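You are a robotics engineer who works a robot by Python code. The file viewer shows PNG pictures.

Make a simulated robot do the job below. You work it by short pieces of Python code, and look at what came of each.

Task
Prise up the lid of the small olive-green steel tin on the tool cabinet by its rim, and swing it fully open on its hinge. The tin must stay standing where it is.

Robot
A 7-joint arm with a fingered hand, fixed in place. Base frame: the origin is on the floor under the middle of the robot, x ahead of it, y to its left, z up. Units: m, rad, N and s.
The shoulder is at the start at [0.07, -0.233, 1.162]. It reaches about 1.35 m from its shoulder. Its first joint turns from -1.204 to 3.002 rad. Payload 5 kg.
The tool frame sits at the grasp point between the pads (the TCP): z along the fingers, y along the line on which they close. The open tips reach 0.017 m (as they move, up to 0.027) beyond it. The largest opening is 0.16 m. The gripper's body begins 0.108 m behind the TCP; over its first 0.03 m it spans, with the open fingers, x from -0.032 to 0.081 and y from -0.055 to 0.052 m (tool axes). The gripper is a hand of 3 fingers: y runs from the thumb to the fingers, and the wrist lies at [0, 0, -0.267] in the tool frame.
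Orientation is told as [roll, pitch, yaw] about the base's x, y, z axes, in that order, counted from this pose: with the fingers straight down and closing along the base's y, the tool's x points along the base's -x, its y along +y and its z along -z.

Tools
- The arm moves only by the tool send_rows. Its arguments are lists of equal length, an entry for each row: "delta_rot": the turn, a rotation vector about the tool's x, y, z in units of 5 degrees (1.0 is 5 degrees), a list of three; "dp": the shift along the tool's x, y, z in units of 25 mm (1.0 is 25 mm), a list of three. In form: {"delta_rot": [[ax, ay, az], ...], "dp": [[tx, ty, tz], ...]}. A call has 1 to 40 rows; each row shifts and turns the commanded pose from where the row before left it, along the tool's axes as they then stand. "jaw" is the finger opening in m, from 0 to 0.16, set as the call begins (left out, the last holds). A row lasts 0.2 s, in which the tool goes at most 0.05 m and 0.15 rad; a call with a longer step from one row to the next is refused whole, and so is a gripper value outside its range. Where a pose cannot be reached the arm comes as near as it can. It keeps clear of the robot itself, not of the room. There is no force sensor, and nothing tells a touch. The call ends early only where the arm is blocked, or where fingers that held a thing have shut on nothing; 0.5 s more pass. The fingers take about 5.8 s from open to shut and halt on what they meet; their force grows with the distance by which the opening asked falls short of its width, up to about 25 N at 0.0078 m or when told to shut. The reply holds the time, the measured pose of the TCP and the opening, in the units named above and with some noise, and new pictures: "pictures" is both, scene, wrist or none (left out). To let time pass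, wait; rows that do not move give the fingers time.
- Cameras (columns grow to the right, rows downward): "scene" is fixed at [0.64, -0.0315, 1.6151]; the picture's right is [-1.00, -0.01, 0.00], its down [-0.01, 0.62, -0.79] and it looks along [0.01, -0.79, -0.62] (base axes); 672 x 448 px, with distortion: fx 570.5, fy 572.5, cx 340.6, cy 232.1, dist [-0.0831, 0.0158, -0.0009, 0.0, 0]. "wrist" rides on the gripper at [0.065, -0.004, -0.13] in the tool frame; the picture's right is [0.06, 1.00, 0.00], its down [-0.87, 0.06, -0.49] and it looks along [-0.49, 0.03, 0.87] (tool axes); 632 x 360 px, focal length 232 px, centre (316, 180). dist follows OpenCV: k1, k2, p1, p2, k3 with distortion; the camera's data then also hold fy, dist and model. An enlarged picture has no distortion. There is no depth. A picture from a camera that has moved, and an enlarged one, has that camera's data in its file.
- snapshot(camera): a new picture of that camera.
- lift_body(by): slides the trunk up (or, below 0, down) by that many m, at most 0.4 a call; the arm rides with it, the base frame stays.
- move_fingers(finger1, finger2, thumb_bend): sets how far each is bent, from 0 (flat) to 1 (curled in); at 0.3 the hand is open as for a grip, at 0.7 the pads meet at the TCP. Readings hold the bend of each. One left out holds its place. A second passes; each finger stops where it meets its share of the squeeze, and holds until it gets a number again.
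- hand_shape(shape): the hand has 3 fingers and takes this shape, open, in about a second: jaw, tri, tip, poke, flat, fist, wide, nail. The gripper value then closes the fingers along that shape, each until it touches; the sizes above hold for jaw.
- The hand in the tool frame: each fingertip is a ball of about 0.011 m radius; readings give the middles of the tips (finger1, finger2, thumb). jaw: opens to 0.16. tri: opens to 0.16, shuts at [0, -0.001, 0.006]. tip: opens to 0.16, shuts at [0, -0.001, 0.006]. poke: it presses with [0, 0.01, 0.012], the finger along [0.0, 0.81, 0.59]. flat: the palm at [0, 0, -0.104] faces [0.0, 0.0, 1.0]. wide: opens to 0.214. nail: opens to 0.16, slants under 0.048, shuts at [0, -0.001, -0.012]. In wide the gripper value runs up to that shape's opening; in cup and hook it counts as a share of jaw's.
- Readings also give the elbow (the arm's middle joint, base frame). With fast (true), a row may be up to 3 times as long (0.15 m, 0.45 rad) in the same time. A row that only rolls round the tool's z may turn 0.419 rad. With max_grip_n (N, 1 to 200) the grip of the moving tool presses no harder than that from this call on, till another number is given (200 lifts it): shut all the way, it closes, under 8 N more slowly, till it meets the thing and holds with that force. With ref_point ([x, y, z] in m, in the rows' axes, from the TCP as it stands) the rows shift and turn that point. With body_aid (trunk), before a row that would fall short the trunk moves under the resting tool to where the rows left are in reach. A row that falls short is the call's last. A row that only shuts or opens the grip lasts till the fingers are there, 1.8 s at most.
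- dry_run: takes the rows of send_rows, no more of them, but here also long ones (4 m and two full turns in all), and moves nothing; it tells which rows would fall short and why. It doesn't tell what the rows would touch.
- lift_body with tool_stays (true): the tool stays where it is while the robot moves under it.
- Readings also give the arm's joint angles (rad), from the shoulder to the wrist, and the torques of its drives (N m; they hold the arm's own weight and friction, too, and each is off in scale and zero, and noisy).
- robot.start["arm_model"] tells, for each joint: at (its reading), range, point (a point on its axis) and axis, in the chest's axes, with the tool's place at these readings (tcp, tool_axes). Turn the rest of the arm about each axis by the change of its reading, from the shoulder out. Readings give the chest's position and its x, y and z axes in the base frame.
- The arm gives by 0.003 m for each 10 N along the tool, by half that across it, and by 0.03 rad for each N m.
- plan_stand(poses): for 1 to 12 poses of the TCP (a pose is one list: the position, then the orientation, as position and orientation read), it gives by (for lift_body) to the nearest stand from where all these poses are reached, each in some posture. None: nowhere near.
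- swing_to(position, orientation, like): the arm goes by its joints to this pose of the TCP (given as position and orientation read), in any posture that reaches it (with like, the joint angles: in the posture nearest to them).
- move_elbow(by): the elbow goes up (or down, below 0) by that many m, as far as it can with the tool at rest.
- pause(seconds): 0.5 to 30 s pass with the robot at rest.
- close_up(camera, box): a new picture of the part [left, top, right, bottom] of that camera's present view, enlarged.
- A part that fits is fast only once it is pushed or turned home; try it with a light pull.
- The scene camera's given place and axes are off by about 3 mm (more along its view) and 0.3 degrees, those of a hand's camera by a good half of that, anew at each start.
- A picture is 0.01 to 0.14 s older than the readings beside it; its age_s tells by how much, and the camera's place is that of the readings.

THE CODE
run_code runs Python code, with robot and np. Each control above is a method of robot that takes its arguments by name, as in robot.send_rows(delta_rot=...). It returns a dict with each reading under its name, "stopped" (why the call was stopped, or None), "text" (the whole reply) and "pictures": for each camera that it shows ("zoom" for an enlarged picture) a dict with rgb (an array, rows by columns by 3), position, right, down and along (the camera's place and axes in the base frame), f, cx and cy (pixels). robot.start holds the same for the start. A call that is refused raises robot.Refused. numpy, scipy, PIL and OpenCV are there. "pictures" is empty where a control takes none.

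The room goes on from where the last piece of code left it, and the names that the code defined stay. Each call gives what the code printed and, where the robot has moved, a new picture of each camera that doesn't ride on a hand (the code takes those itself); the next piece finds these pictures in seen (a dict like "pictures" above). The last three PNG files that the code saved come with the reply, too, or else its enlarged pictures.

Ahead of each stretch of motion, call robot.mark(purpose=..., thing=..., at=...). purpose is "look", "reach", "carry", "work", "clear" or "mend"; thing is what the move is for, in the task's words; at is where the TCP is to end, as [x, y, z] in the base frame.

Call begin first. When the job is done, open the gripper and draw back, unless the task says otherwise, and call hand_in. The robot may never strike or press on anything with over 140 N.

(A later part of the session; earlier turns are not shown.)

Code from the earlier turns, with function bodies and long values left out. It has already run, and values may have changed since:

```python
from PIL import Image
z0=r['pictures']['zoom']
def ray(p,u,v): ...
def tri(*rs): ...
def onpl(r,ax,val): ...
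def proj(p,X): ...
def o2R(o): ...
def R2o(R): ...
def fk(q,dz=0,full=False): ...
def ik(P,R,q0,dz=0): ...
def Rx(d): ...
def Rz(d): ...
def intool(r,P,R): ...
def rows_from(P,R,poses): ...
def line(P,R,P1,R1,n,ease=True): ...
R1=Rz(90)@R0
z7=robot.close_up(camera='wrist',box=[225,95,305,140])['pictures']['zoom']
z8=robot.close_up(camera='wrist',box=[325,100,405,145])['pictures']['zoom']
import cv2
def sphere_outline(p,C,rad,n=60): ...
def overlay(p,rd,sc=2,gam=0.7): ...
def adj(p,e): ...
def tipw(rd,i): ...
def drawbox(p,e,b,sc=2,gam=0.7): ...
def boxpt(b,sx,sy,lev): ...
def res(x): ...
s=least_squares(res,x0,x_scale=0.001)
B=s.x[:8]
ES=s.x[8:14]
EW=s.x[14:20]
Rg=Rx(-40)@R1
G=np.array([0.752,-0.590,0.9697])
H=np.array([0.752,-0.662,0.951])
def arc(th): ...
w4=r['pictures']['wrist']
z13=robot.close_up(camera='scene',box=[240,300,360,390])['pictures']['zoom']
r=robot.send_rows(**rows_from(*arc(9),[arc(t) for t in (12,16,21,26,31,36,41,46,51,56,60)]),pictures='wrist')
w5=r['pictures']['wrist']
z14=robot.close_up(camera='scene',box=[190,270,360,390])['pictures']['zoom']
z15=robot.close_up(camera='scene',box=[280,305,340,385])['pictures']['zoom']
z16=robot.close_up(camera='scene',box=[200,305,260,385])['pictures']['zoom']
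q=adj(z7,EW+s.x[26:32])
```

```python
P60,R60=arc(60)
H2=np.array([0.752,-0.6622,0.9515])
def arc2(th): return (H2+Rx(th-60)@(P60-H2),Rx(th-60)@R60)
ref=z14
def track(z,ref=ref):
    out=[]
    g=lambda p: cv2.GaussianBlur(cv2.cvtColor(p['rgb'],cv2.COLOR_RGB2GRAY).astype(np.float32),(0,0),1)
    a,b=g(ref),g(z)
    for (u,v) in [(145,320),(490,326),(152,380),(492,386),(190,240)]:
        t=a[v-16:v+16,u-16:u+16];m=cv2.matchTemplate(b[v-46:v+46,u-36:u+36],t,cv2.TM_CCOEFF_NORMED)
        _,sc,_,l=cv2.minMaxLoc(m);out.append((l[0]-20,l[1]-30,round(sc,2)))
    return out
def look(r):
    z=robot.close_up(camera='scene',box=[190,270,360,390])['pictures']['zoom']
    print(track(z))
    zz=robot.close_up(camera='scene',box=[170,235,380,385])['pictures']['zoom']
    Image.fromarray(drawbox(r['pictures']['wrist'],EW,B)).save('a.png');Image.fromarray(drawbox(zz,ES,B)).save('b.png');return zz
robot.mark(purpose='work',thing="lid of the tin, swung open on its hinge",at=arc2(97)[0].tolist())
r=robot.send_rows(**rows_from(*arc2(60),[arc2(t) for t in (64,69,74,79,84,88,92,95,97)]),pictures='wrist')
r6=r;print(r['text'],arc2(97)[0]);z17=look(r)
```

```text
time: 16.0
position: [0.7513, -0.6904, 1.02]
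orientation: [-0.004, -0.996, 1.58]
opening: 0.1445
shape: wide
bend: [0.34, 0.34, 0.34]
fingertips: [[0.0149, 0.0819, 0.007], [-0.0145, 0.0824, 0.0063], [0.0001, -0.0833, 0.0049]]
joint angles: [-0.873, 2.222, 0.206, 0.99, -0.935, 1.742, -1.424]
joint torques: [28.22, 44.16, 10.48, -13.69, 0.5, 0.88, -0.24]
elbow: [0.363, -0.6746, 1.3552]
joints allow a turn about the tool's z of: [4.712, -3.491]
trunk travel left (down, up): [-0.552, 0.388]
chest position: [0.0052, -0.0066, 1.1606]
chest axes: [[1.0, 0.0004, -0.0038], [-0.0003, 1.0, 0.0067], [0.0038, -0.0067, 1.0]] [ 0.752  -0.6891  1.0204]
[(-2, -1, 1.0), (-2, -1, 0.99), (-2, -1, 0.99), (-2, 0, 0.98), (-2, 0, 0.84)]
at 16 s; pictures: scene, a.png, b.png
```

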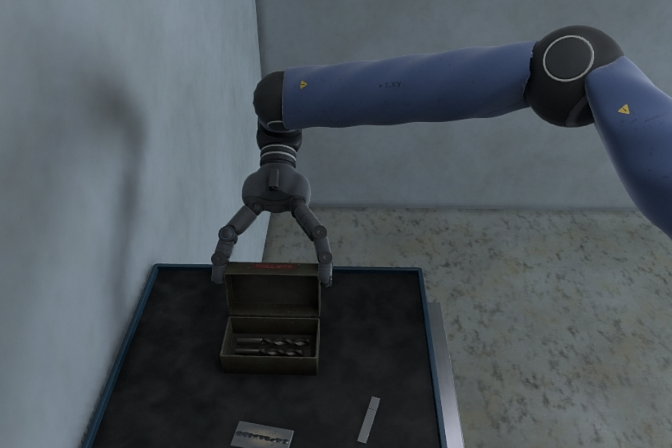

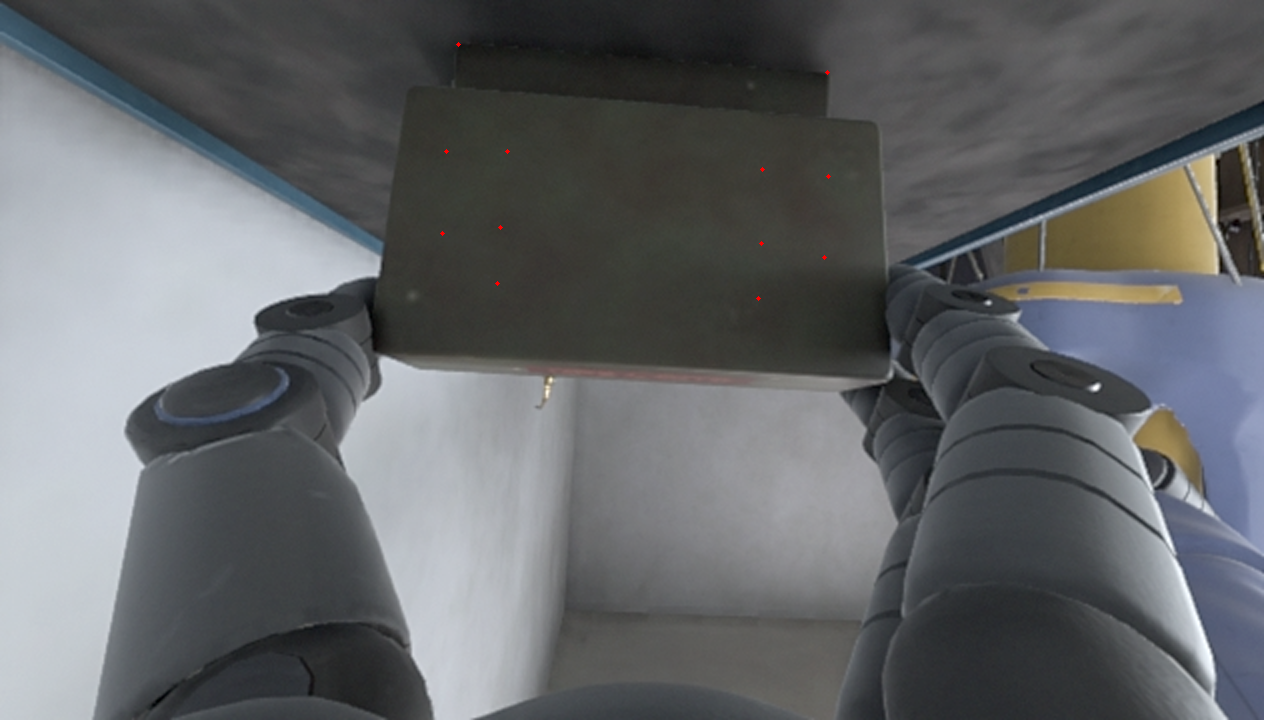

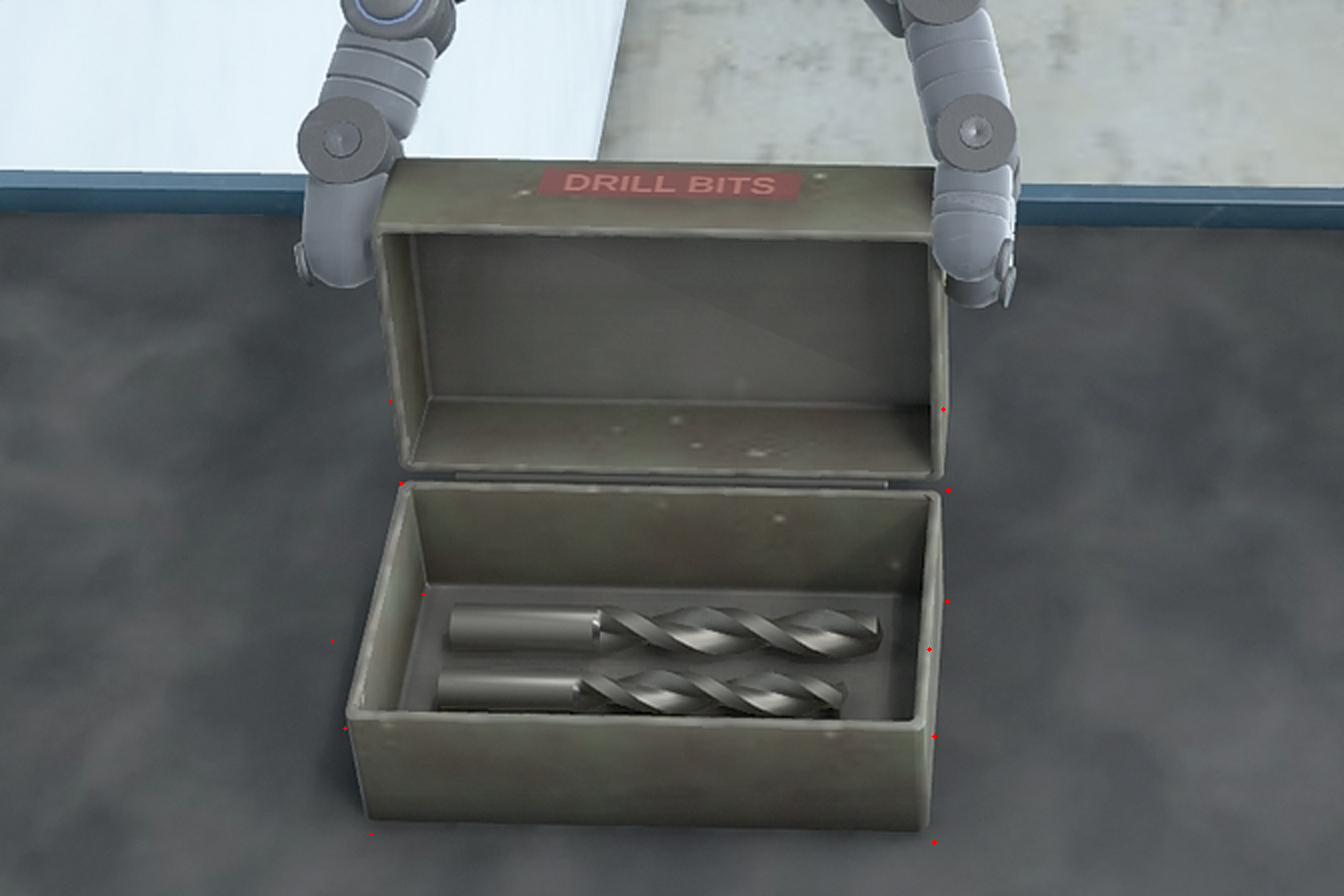

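```python
print(robot.dry_run(**rows_from(*arc2(97),[arc2(t) for t in range(99,126,2)]))['text'])
th=97
robot.mark(purpose='work',thing="lid of the tin, eased to its stop",at=arc2(112)[0].tolist())
for t in (102,107,112):
    r=robot.send_rows(**rows_from(*arc2(th),[arc2((t+th)/2),arc2(t)]),pictures='wrist');th=t
    z=robot.close_up(camera='scene',box=[190,270,360,390])['pictures']['zoom'];tr=track(z)
    print(th,r['position'],r['orientation'],r['joint angles'],r['joint torques'],r['stopped'],tr)
    if r['stopped'] or 'short' in r['text'] or (tr[0][1]+tr[1][1])/2<=-4: break
r7=r;z18=look(r)
```

```text
would fall short: row 11, 13 (row 11: joint 1, 6 at its end (1 is at the shoulder); short by 0.005 m and 0.035 rad; another posture of the arm reaches the last pose; with body_aid the robot looks for a place from which the rows are in reach)
fingertips at the last pose, as now bent (base frame): [[0.669, -0.713, 0.984], [0.669, -0.711, 1.014], [0.834, -0.714, 0.999]]
102 [0.7512, -0.6962, 1.0177] [-0.002, -1.081, 1.578] [-0.922, 2.19, 0.25, 0.956, -0.84, 1.805, -1.34] [25.89, 42.38, 9.61, -13.15, 0.57, 0.23, -0.11] None [(-1, -5, 0.99), (-2, -4, 0.98), (-1, -1, 0.99), (-1, -1, 0.97), (-2, -1, 0.83)]
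[(-1, -5, 0.99), (-2, -4, 0.98), (-1, -1, 0.99), (-1, -1, 0.97), (-2, -1, 0.84)]
at 17 s; pictures: scene, a.png, b.png
```

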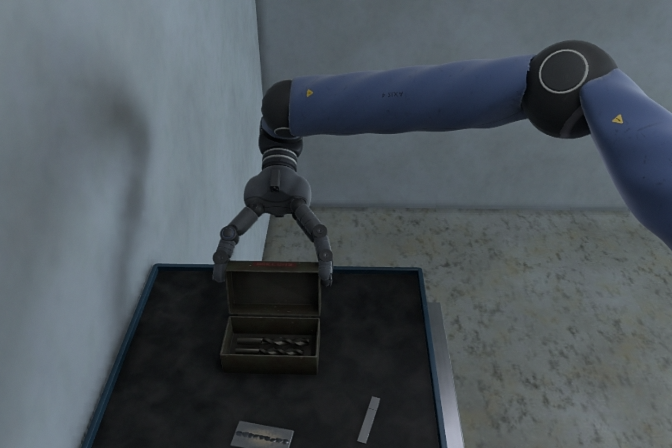

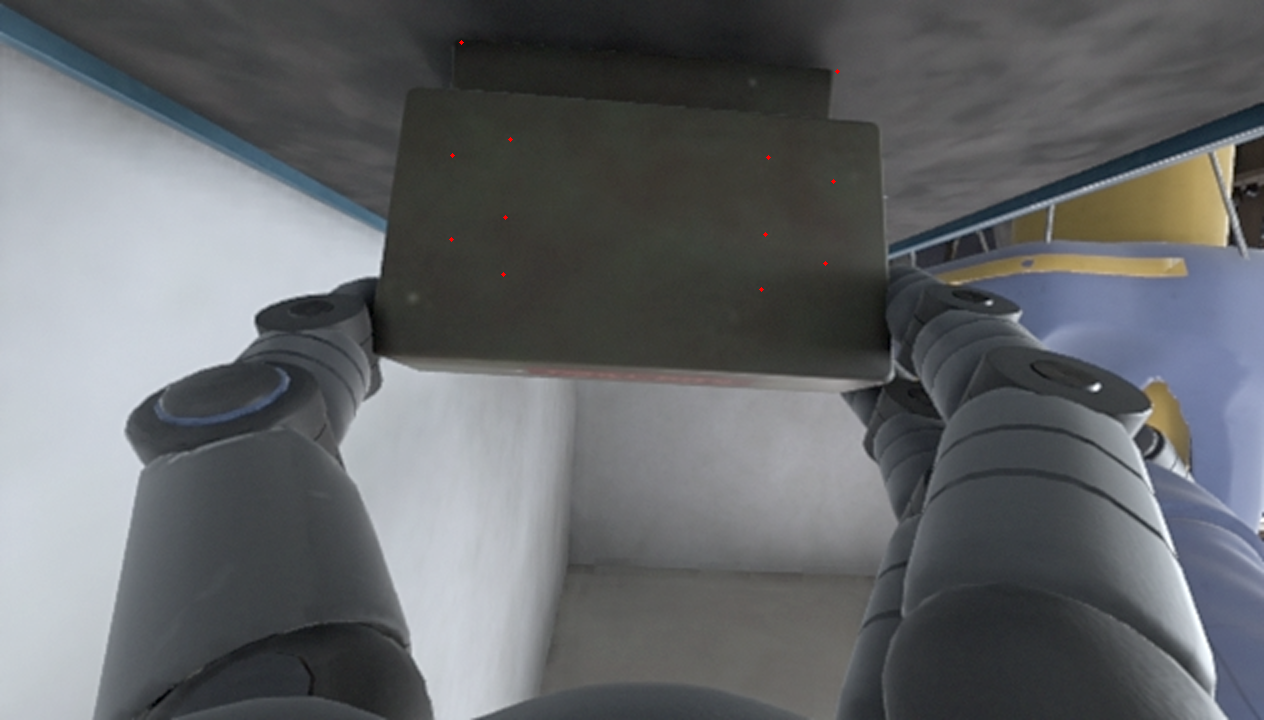

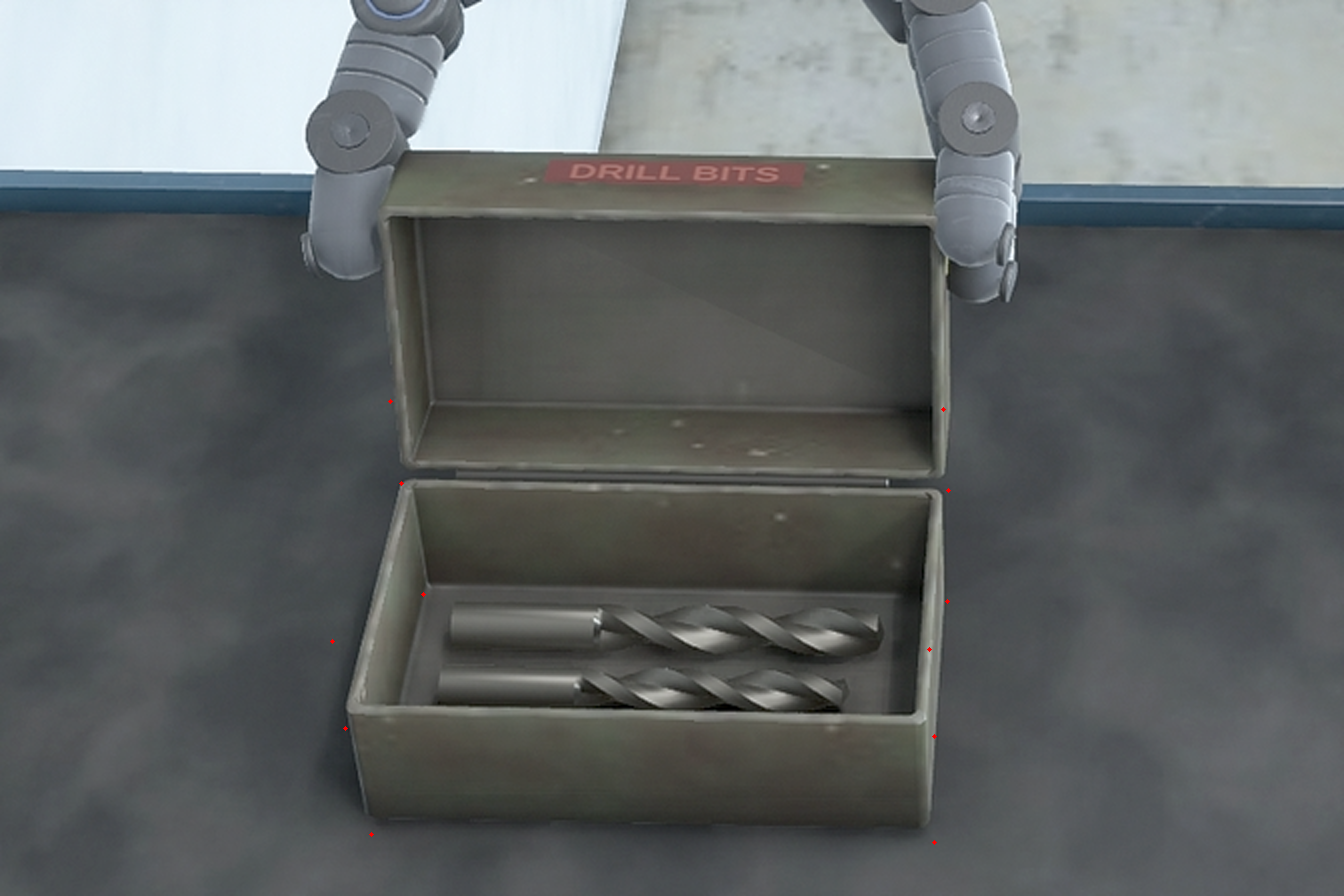

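```python
def grabs():
    return (robot.close_up(camera='scene',box=[205,250,345,385])['pictures']['zoom'],robot.close_up(camera='wrist',box=[340,20,450,85])['pictures']['zoom'])
def edges(z,u,hw=25,thr=2.0):
    g=cv2.cvtColor(z['rgb'],cv2.COLOR_RGB2GRAY).astype(np.float32)[:,u-hw:u+hw].mean(1)
    d=np.gradient(cv2.GaussianBlur(g[:,None],(0,0),1.0)[:,0]);a=np.abs(d);out=[]
    for i in range(2,len(a)-2):
        if a[i]>thr and a[i]>=a[i-1] and a[i]>a[i+1]:
            out.append((round(float(i+0.5*(a[i-1]-a[i+1])/(a[i-1]-2*a[i]+a[i+1])),1),round(float(d[i]))))
    return out
sA,wA=grabs();print(edges(sA,250,15));print(edges(wA,300,8,1.0))
Pa,Ra=arc2(102);Pb,Rb=arc2(105);Pb=Pb+[0,0.0006,0.0004]
robot.mark(purpose='work',thing="lid of the tin, eased to its stop",at=Pb.tolist())
r=robot.send_rows(**rows_from(Pa,Ra,line(Pa,Ra,Pb,Rb,2)),pictures='wrist');r8=r
print(r['position'],r['orientation'],r['joint angles'],r['joint torques'],r['stopped'])
sB,wB=grabs();print(edges(sB,250,15));print(edges(wB,300,8,1.0))
print(sB['f'],wB['f'])
z19=look(r)
Image.fromarray(np.vstack([np.hstack([sA['rgb'][:,20:652],sB['rgb'][:,20:652]]),np.hstack([wA['rgb'],wB['rgb']])])).save('c.png')
```

```text
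[(34.7, -54), (49.0, 3), (52.2, -3), (65.8, 9), (70.2, -15), (173.9, 3), (177.0, -5), (201.2, 2), (206.9, 4), (210.7, -11), (214.2, 3), (216.4, -4), (218.6, 15), (222.3, -12), (276.3, 7), (285.1, -3), (289.6, 11), (302.8, -6), (308.8, -3), (316.5, 3), (326.0, 20), (330.1, -14), (344.3, 24), (348.6, -8), (412.2, 3)]
[(64.5, -3), (69.0, 4), (71.9, -2), (208.9, -4), (213.3, 2)]
[0.752, -0.6996, 1.0176] [-0.001, -1.137, 1.579] [-0.949, 2.161, 0.293, 0.941, -0.77, 1.836, -1.267] [25.51, 40.68, 9.9, -12.55, 0.43, 0.5, -0.09] None
[(32.0, -54), (45.2, 2), (48.2, -3), (60.9, 9), (65.7, -15), (173.6, 3), (176.5, -4), (194.2, 2), (201.9, 2), (205.1, 4), (208.8, -12), (214.3, -5), (216.5, 16), (220.2, -12), (275.9, 7), (283.6, -2), (287.7, 10), (291.6, 2), (299.3, -6), (306.7, -3), (317.9, 5), (323.1, 20), (327.2, -14), (338.0, 23), (342.0, -9), (403.7, -3), (410.7, 3)]
[(47.4, -2), (52.0, 5), (55.0, -2), (200.6, -4), (205.6, 2)]
1876.2 1282.3
[(-2, -12, 0.99), (-2, -12, 0.99), (-2, -3, 0.97), (-2, -2, 0.97), (-3, -1, 0.8)]
at 18 s; pictures: scene, a.png, b.png, c.png
```

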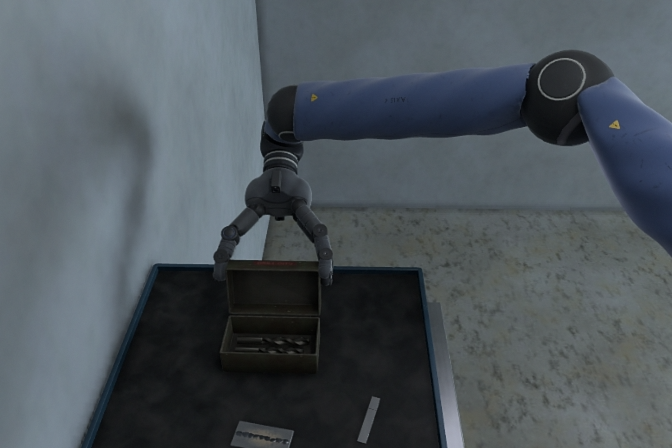

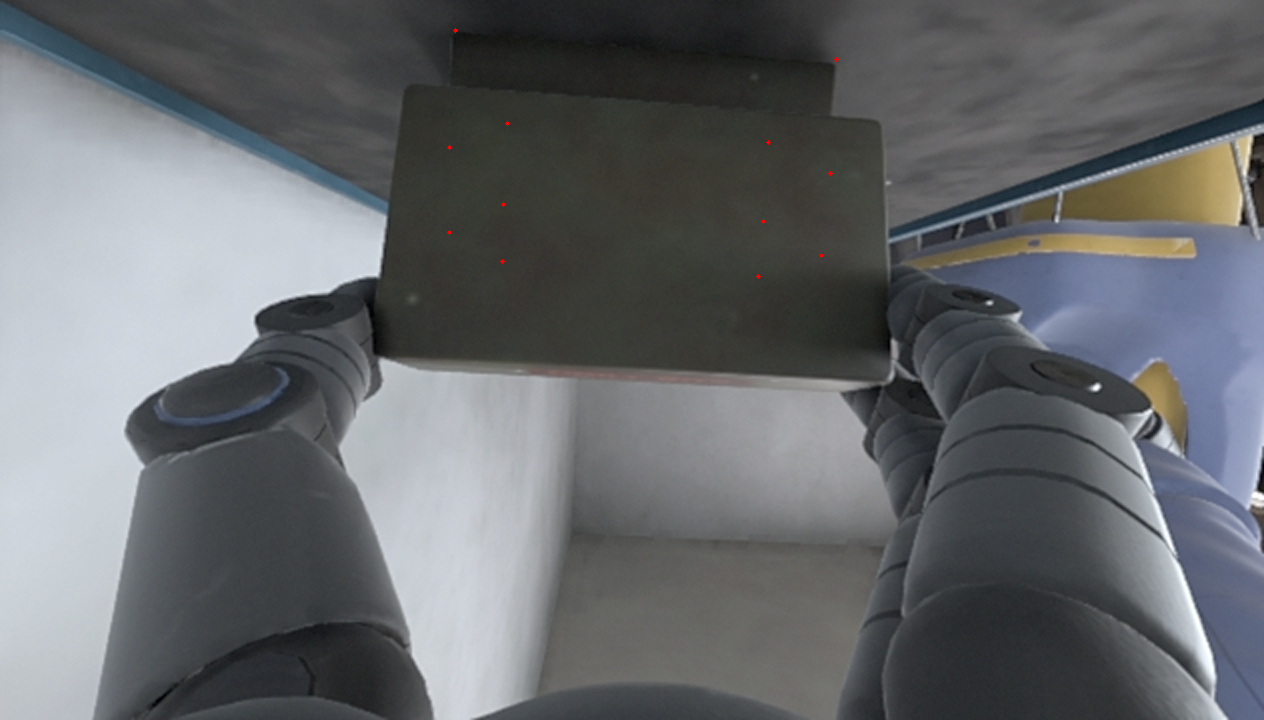

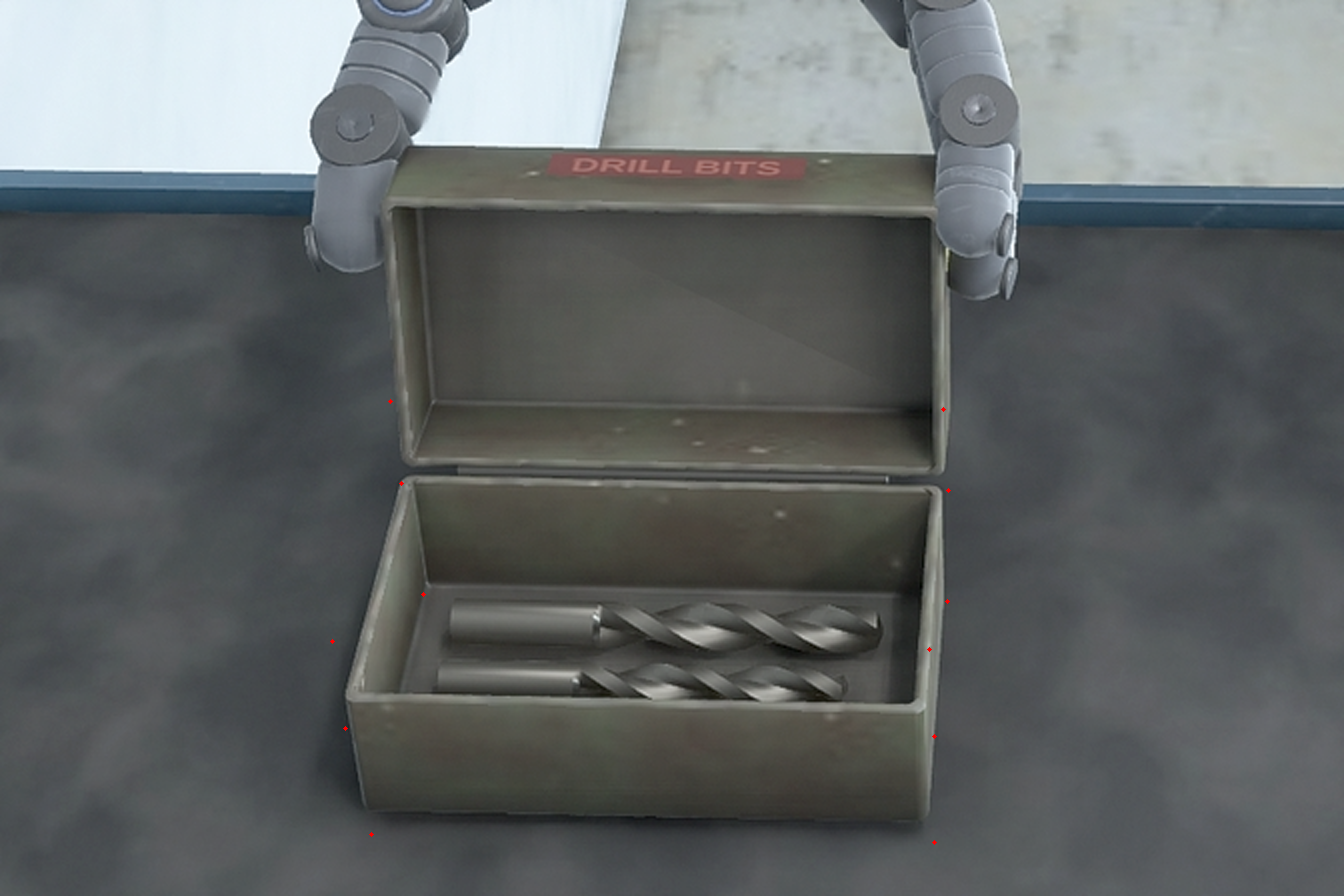

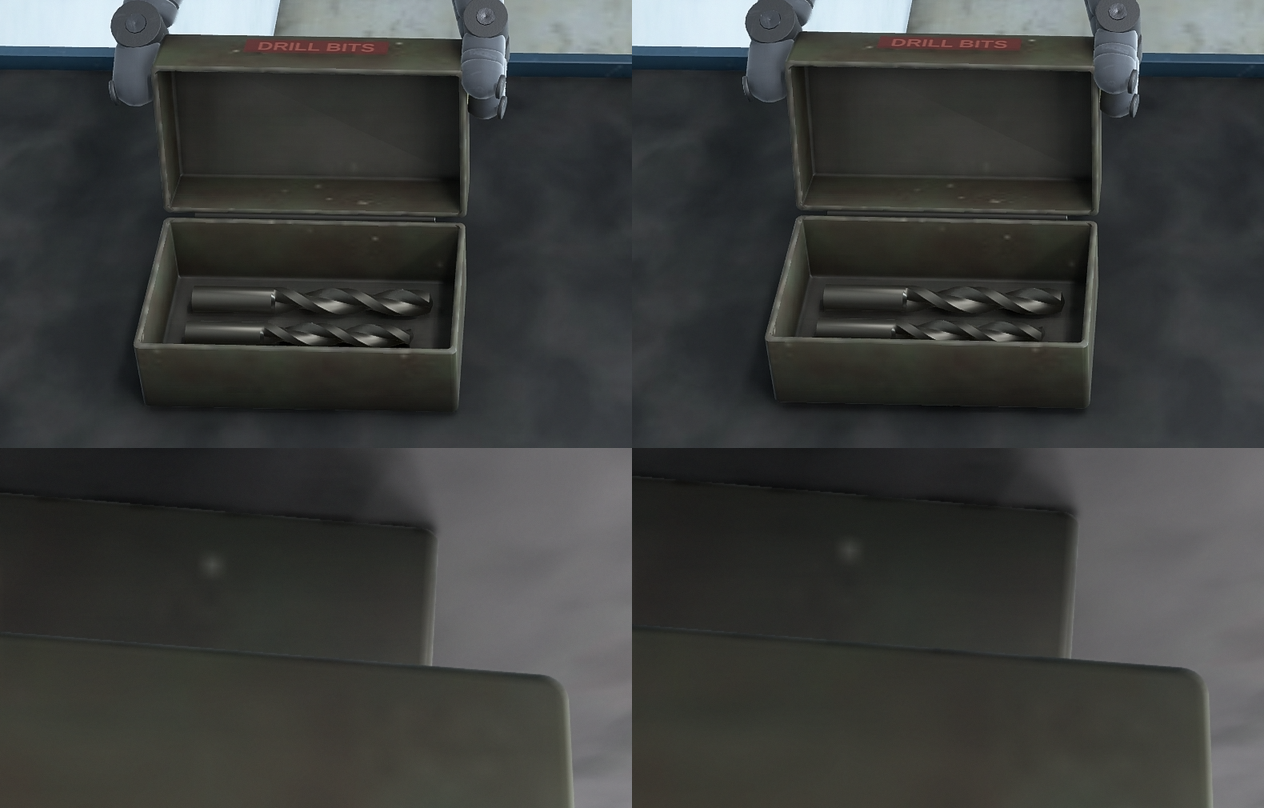

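```python
Pe,Re=arc2(101.7);Pe=Pe+[0,0.0006,0.0003]
robot.mark(purpose='work',thing="lid of the tin, left at its stop with the tin flat",at=Pe.tolist())
r=robot.send_rows(**rows_from(Pb,Rb,line(Pb,Rb,Pe,Re,3)))
sC,wC=grabs();print(edges(sC,250,15))
robot.mark(purpose='clear',thing="lid of the tin",at=Pe.tolist())
r=robot.send_rows(dp=[[0,0,0]],delta_rot=[[0,0,0]],jaw=0.178,pictures='wrist');r9=r
print(r['text'])
sD,wD=grabs();print(edges(sD,250,15))
z20=look(r)
Pu=np.array([0.74,-0.715,1.15]);Ru=Rx(35)@R1
print(robot.dry_run(**rows_from(Pe,Re,line(Pe,Re,Pu,Ru,8)))['text'])
```

```text
[(35.7, -54), (50.6, 3), (53.7, -3), (67.7, 8), (72.3, -15), (174.0, 3), (177.1, -4), (200.7, 2), (207.8, 4), (211.7, -11), (216.2, -4), (219.2, 17), (223.0, -12), (276.3, 7), (285.8, -3), (290.2, 12), (303.3, -6), (309.4, -3), (317.7, 3), (327.0, 21), (331.1, -15), (346.9, 26), (351.1, -9), (412.4, 3)]
time: 20.2
position: [0.7512, -0.695, 1.0172]
orientation: [0.007, -1.079, 1.569]
opening: 0.1798
shape: wide
bend: [0.24, 0.24, 0.17]
fingertips: [[0.0152, 0.0994, 0.0007], [-0.0145, 0.099, 0.0012], [0.0, -0.1011, -0.002]]
joint angles: [-0.892, 2.154, 0.274, 0.995, -0.73, 1.756, -1.201]
joint torques: [28.07, 45.73, 12.0, -13.76, 0.89, 1.24, -0.25]
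elbow: [0.3413, -0.6964, 1.3347]
joints allow a turn about the tool's z of: [4.712, -3.316]
trunk travel left (down, up): [-0.552, 0.388]
chest position: [0.0044, -0.0076, 1.1619]
chest axes: [[1.0, 0.0, -0.0039], [0.0, 1.0, 0.0066], [0.0039, -0.0066, 1.0]]
[(36.2, -54), (51.2, 3), (54.3, -3), (68.6, 8), (73.6, -14), (174.1, 3), (177.2, -4), (200.5, 2), (208.2, 4), (211.9, -11), (215.4, 2), (217.0, -5), (219.7, 16), (223.4, -11), (276.4, 7), (286.0, -3), (290.5, 12), (303.1, -6), (309.7, -3), (318.2, 3), (321.2, 3), (327.5, 20), (331.5, -14), (347.9, 27), (352.1, -9), (409.8, 3), (413.8, 2)]
[(-1, -1, 0.99), (-2, 0, 0.98), (-1, -1, 0.99), (-1, 0, 0.98), (-1, -1, 0.83)]
every row is in reach
fingertips at the last pose, as now bent (base frame): [[0.64, -0.727, 1.14], [0.64, -0.703, 1.157], [0.84, -0.716, 1.15]]
at 20 s; pictures: scene, a.png, b.png
```

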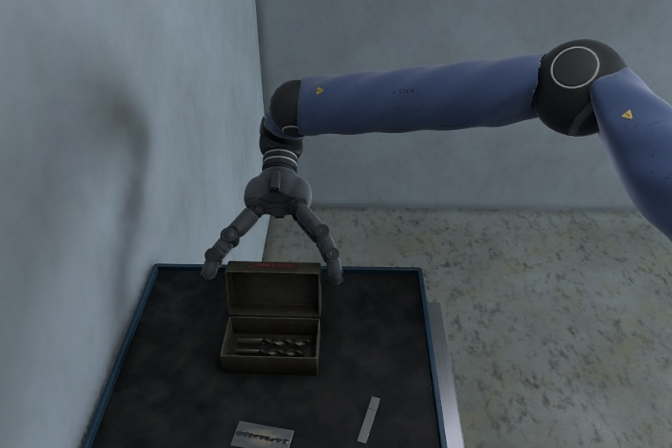

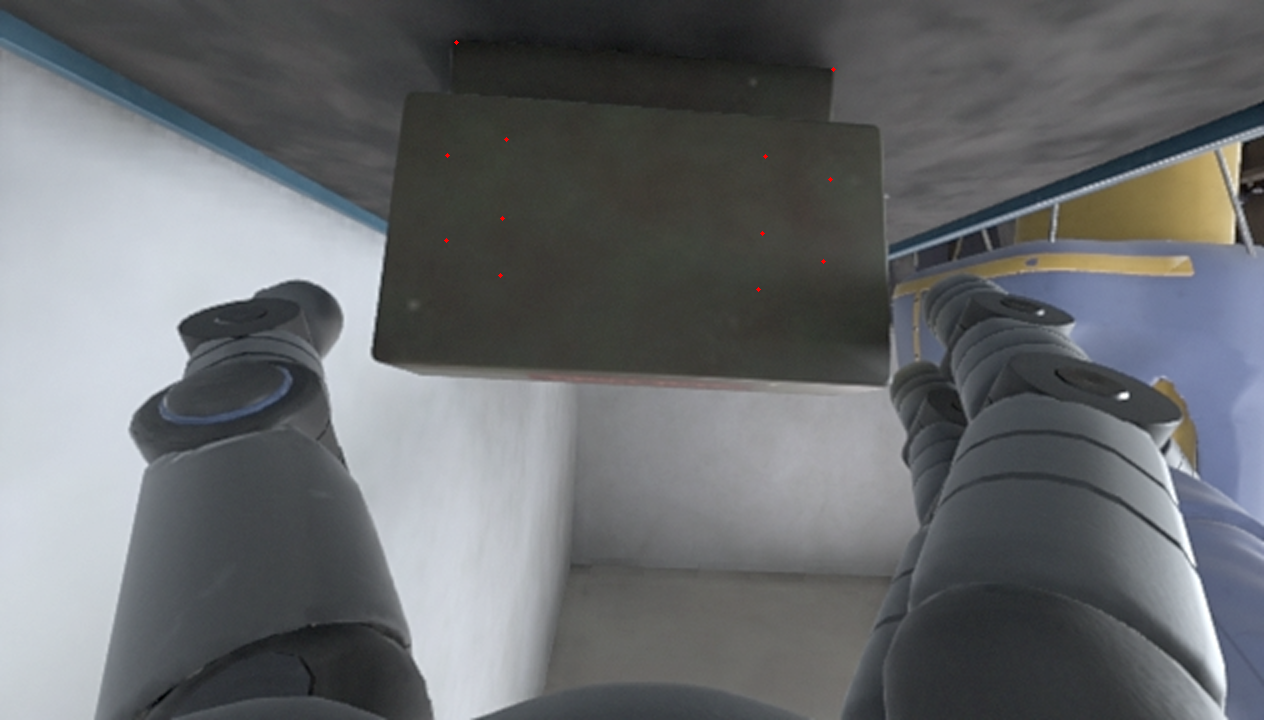

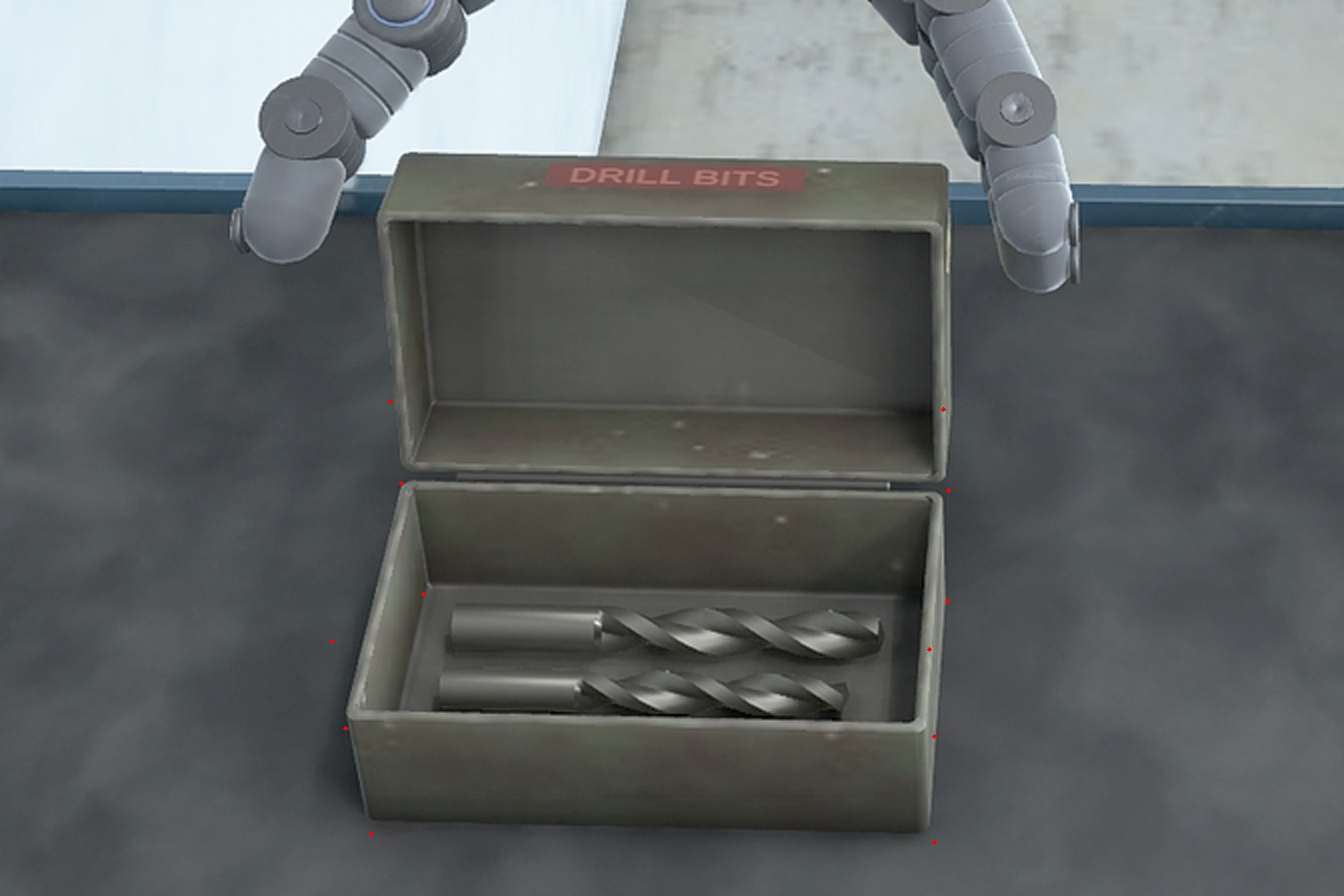

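```python
Pu=np.array([0.735,-0.715,1.18]);Ru=Rx(35)@R1
rows=rows_from(Pe,Re,line(Pe,Re,Pu,Ru,9))
t=robot.dry_run(**rows)['text'];print(t)
if t.startswith('every'):
    robot.mark(purpose='clear',thing="the opened tin",at=Pu.tolist())
    r=robot.send_rows(**rows,pictures='wrist');print(r['text'])
    sE,wE=grabs();print(edges(sE,250,15));z21=look(r)
    q=adj(sE,ES);hp=np.array([-0.6632,0.951])
    o,d=ray(q,250,68.6)
    ts=np.linspace(0.8,1.0,2001);pts=o+ts[:,None]*d;rr=np.linalg.norm(pts[:,1:]-hp,axis=1)
    i=np.where(np.diff(np.sign(rr-0.0845)))[0];print([np.degrees(np.arctan2(pts[k,2]-hp[1],pts[k,1]-hp[0])) for k in i])
```

```text
every row is in reach
fingertips at the last pose, as now bent (base frame): [[0.635, -0.727, 1.17], [0.635, -0.703, 1.187], [0.835, -0.716, 1.18]]
time: 23.1
position: [0.7333, -0.7153, 1.1784]
orientation: [0.007, -0.617, 1.565]
opening: 0.1799
shape: wide
bend: [0.24, 0.24, 0.17]
fingertips: [[0.0152, 0.0994, 0.0007], [-0.0145, 0.099, 0.0012], [0.0, -0.1011, -0.002]]
joint angles: [-0.532, 2.442, -0.145, 1.096, -0.742, 1.637, -1.203]
joint torques: [26.64, 52.64, 8.62, -19.13, 0.58, 0.8, -0.18]
elbow: [0.3182, -0.599, 1.5094]
joints allow a turn about the tool's z of: [4.712, -3.84]
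trunk travel left (down, up): [-0.552, 0.388]
chest position: [0.0048, -0.0065, 1.162]
chest axes: [[1.0, 0.0001, -0.0038], [0.0, 1.0, 0.006], [0.0038, -0.006, 1.0]]
[(36.2, -53), (51.3, 3), (54.4, -3), (68.6, 8), (73.7, -14), (174.1, 3), (177.2, -4), (208.3, 4), (212.0, -11), (215.3, 2), (217.0, -4), (219.7, 14), (223.5, -10), (276.4, 7), (286.1, -4), (290.6, 10), (303.3, -6), (309.7, -2), (318.1, 2), (320.7, 2), (327.5, 17), (331.6, -12), (347.9, 26), (352.2, -9), (409.8, 3), (413.4, 2)]
[(-1, -1, 0.99), (-2, 0, 0.99), (-1, -1, 0.99), (-2, 0, 0.99), (-1, -1, 0.88)]
[np.float64(100.63882595076171), np.float64(163.28600172600628)]
at 23 s; pictures: scene, a.png, b.png
```

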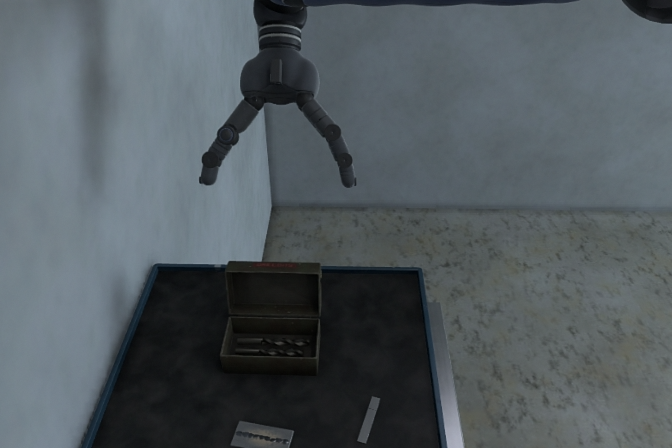

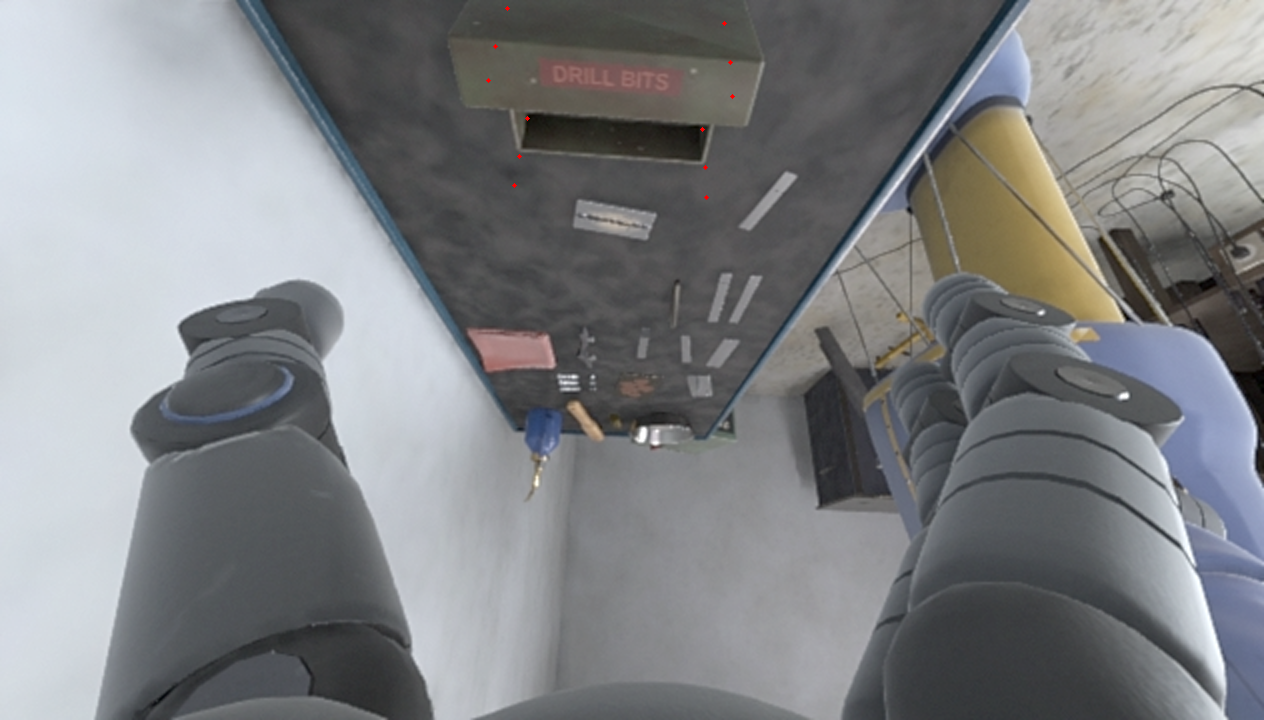

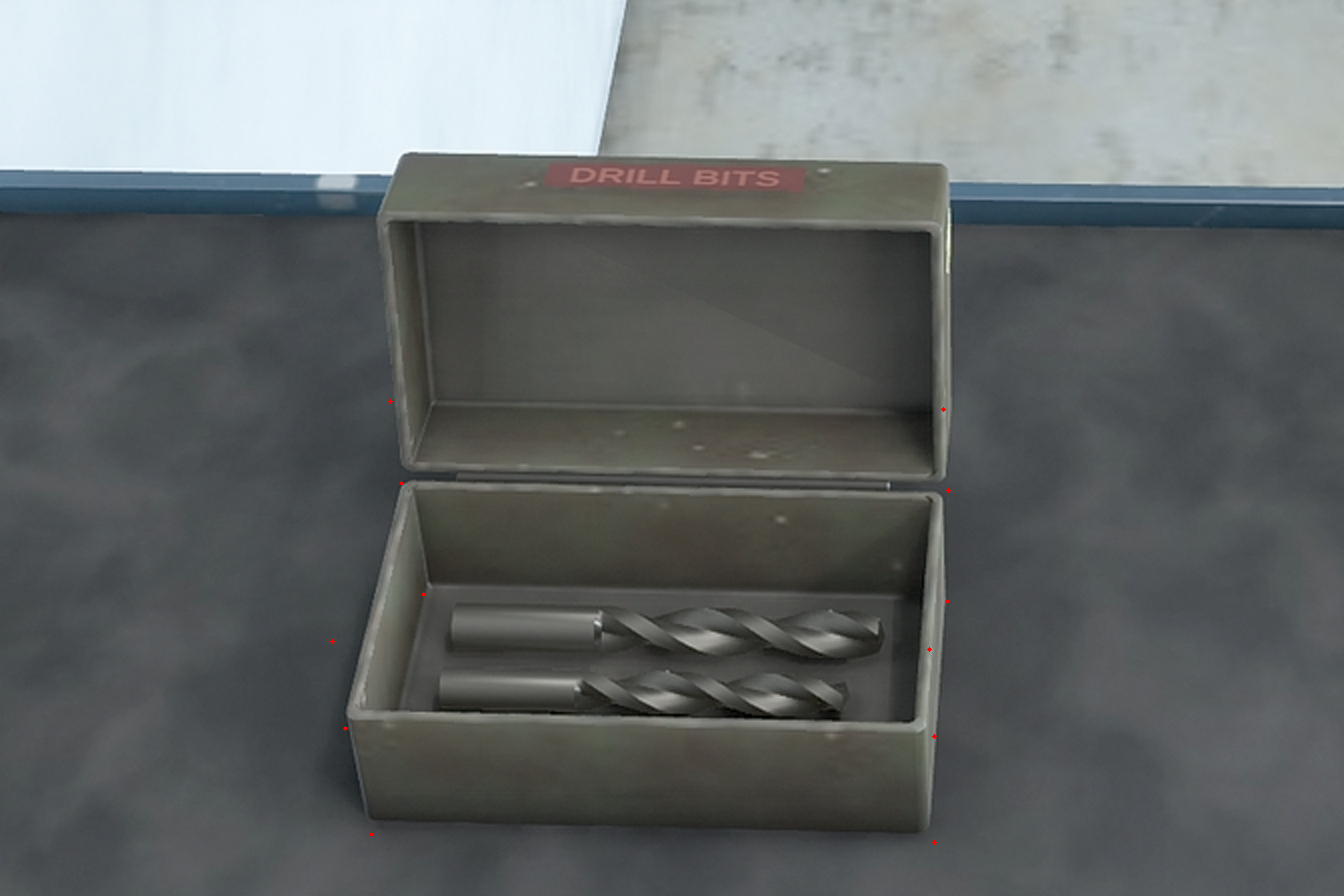

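Request:
hand_in()

```text
Handed in.
```

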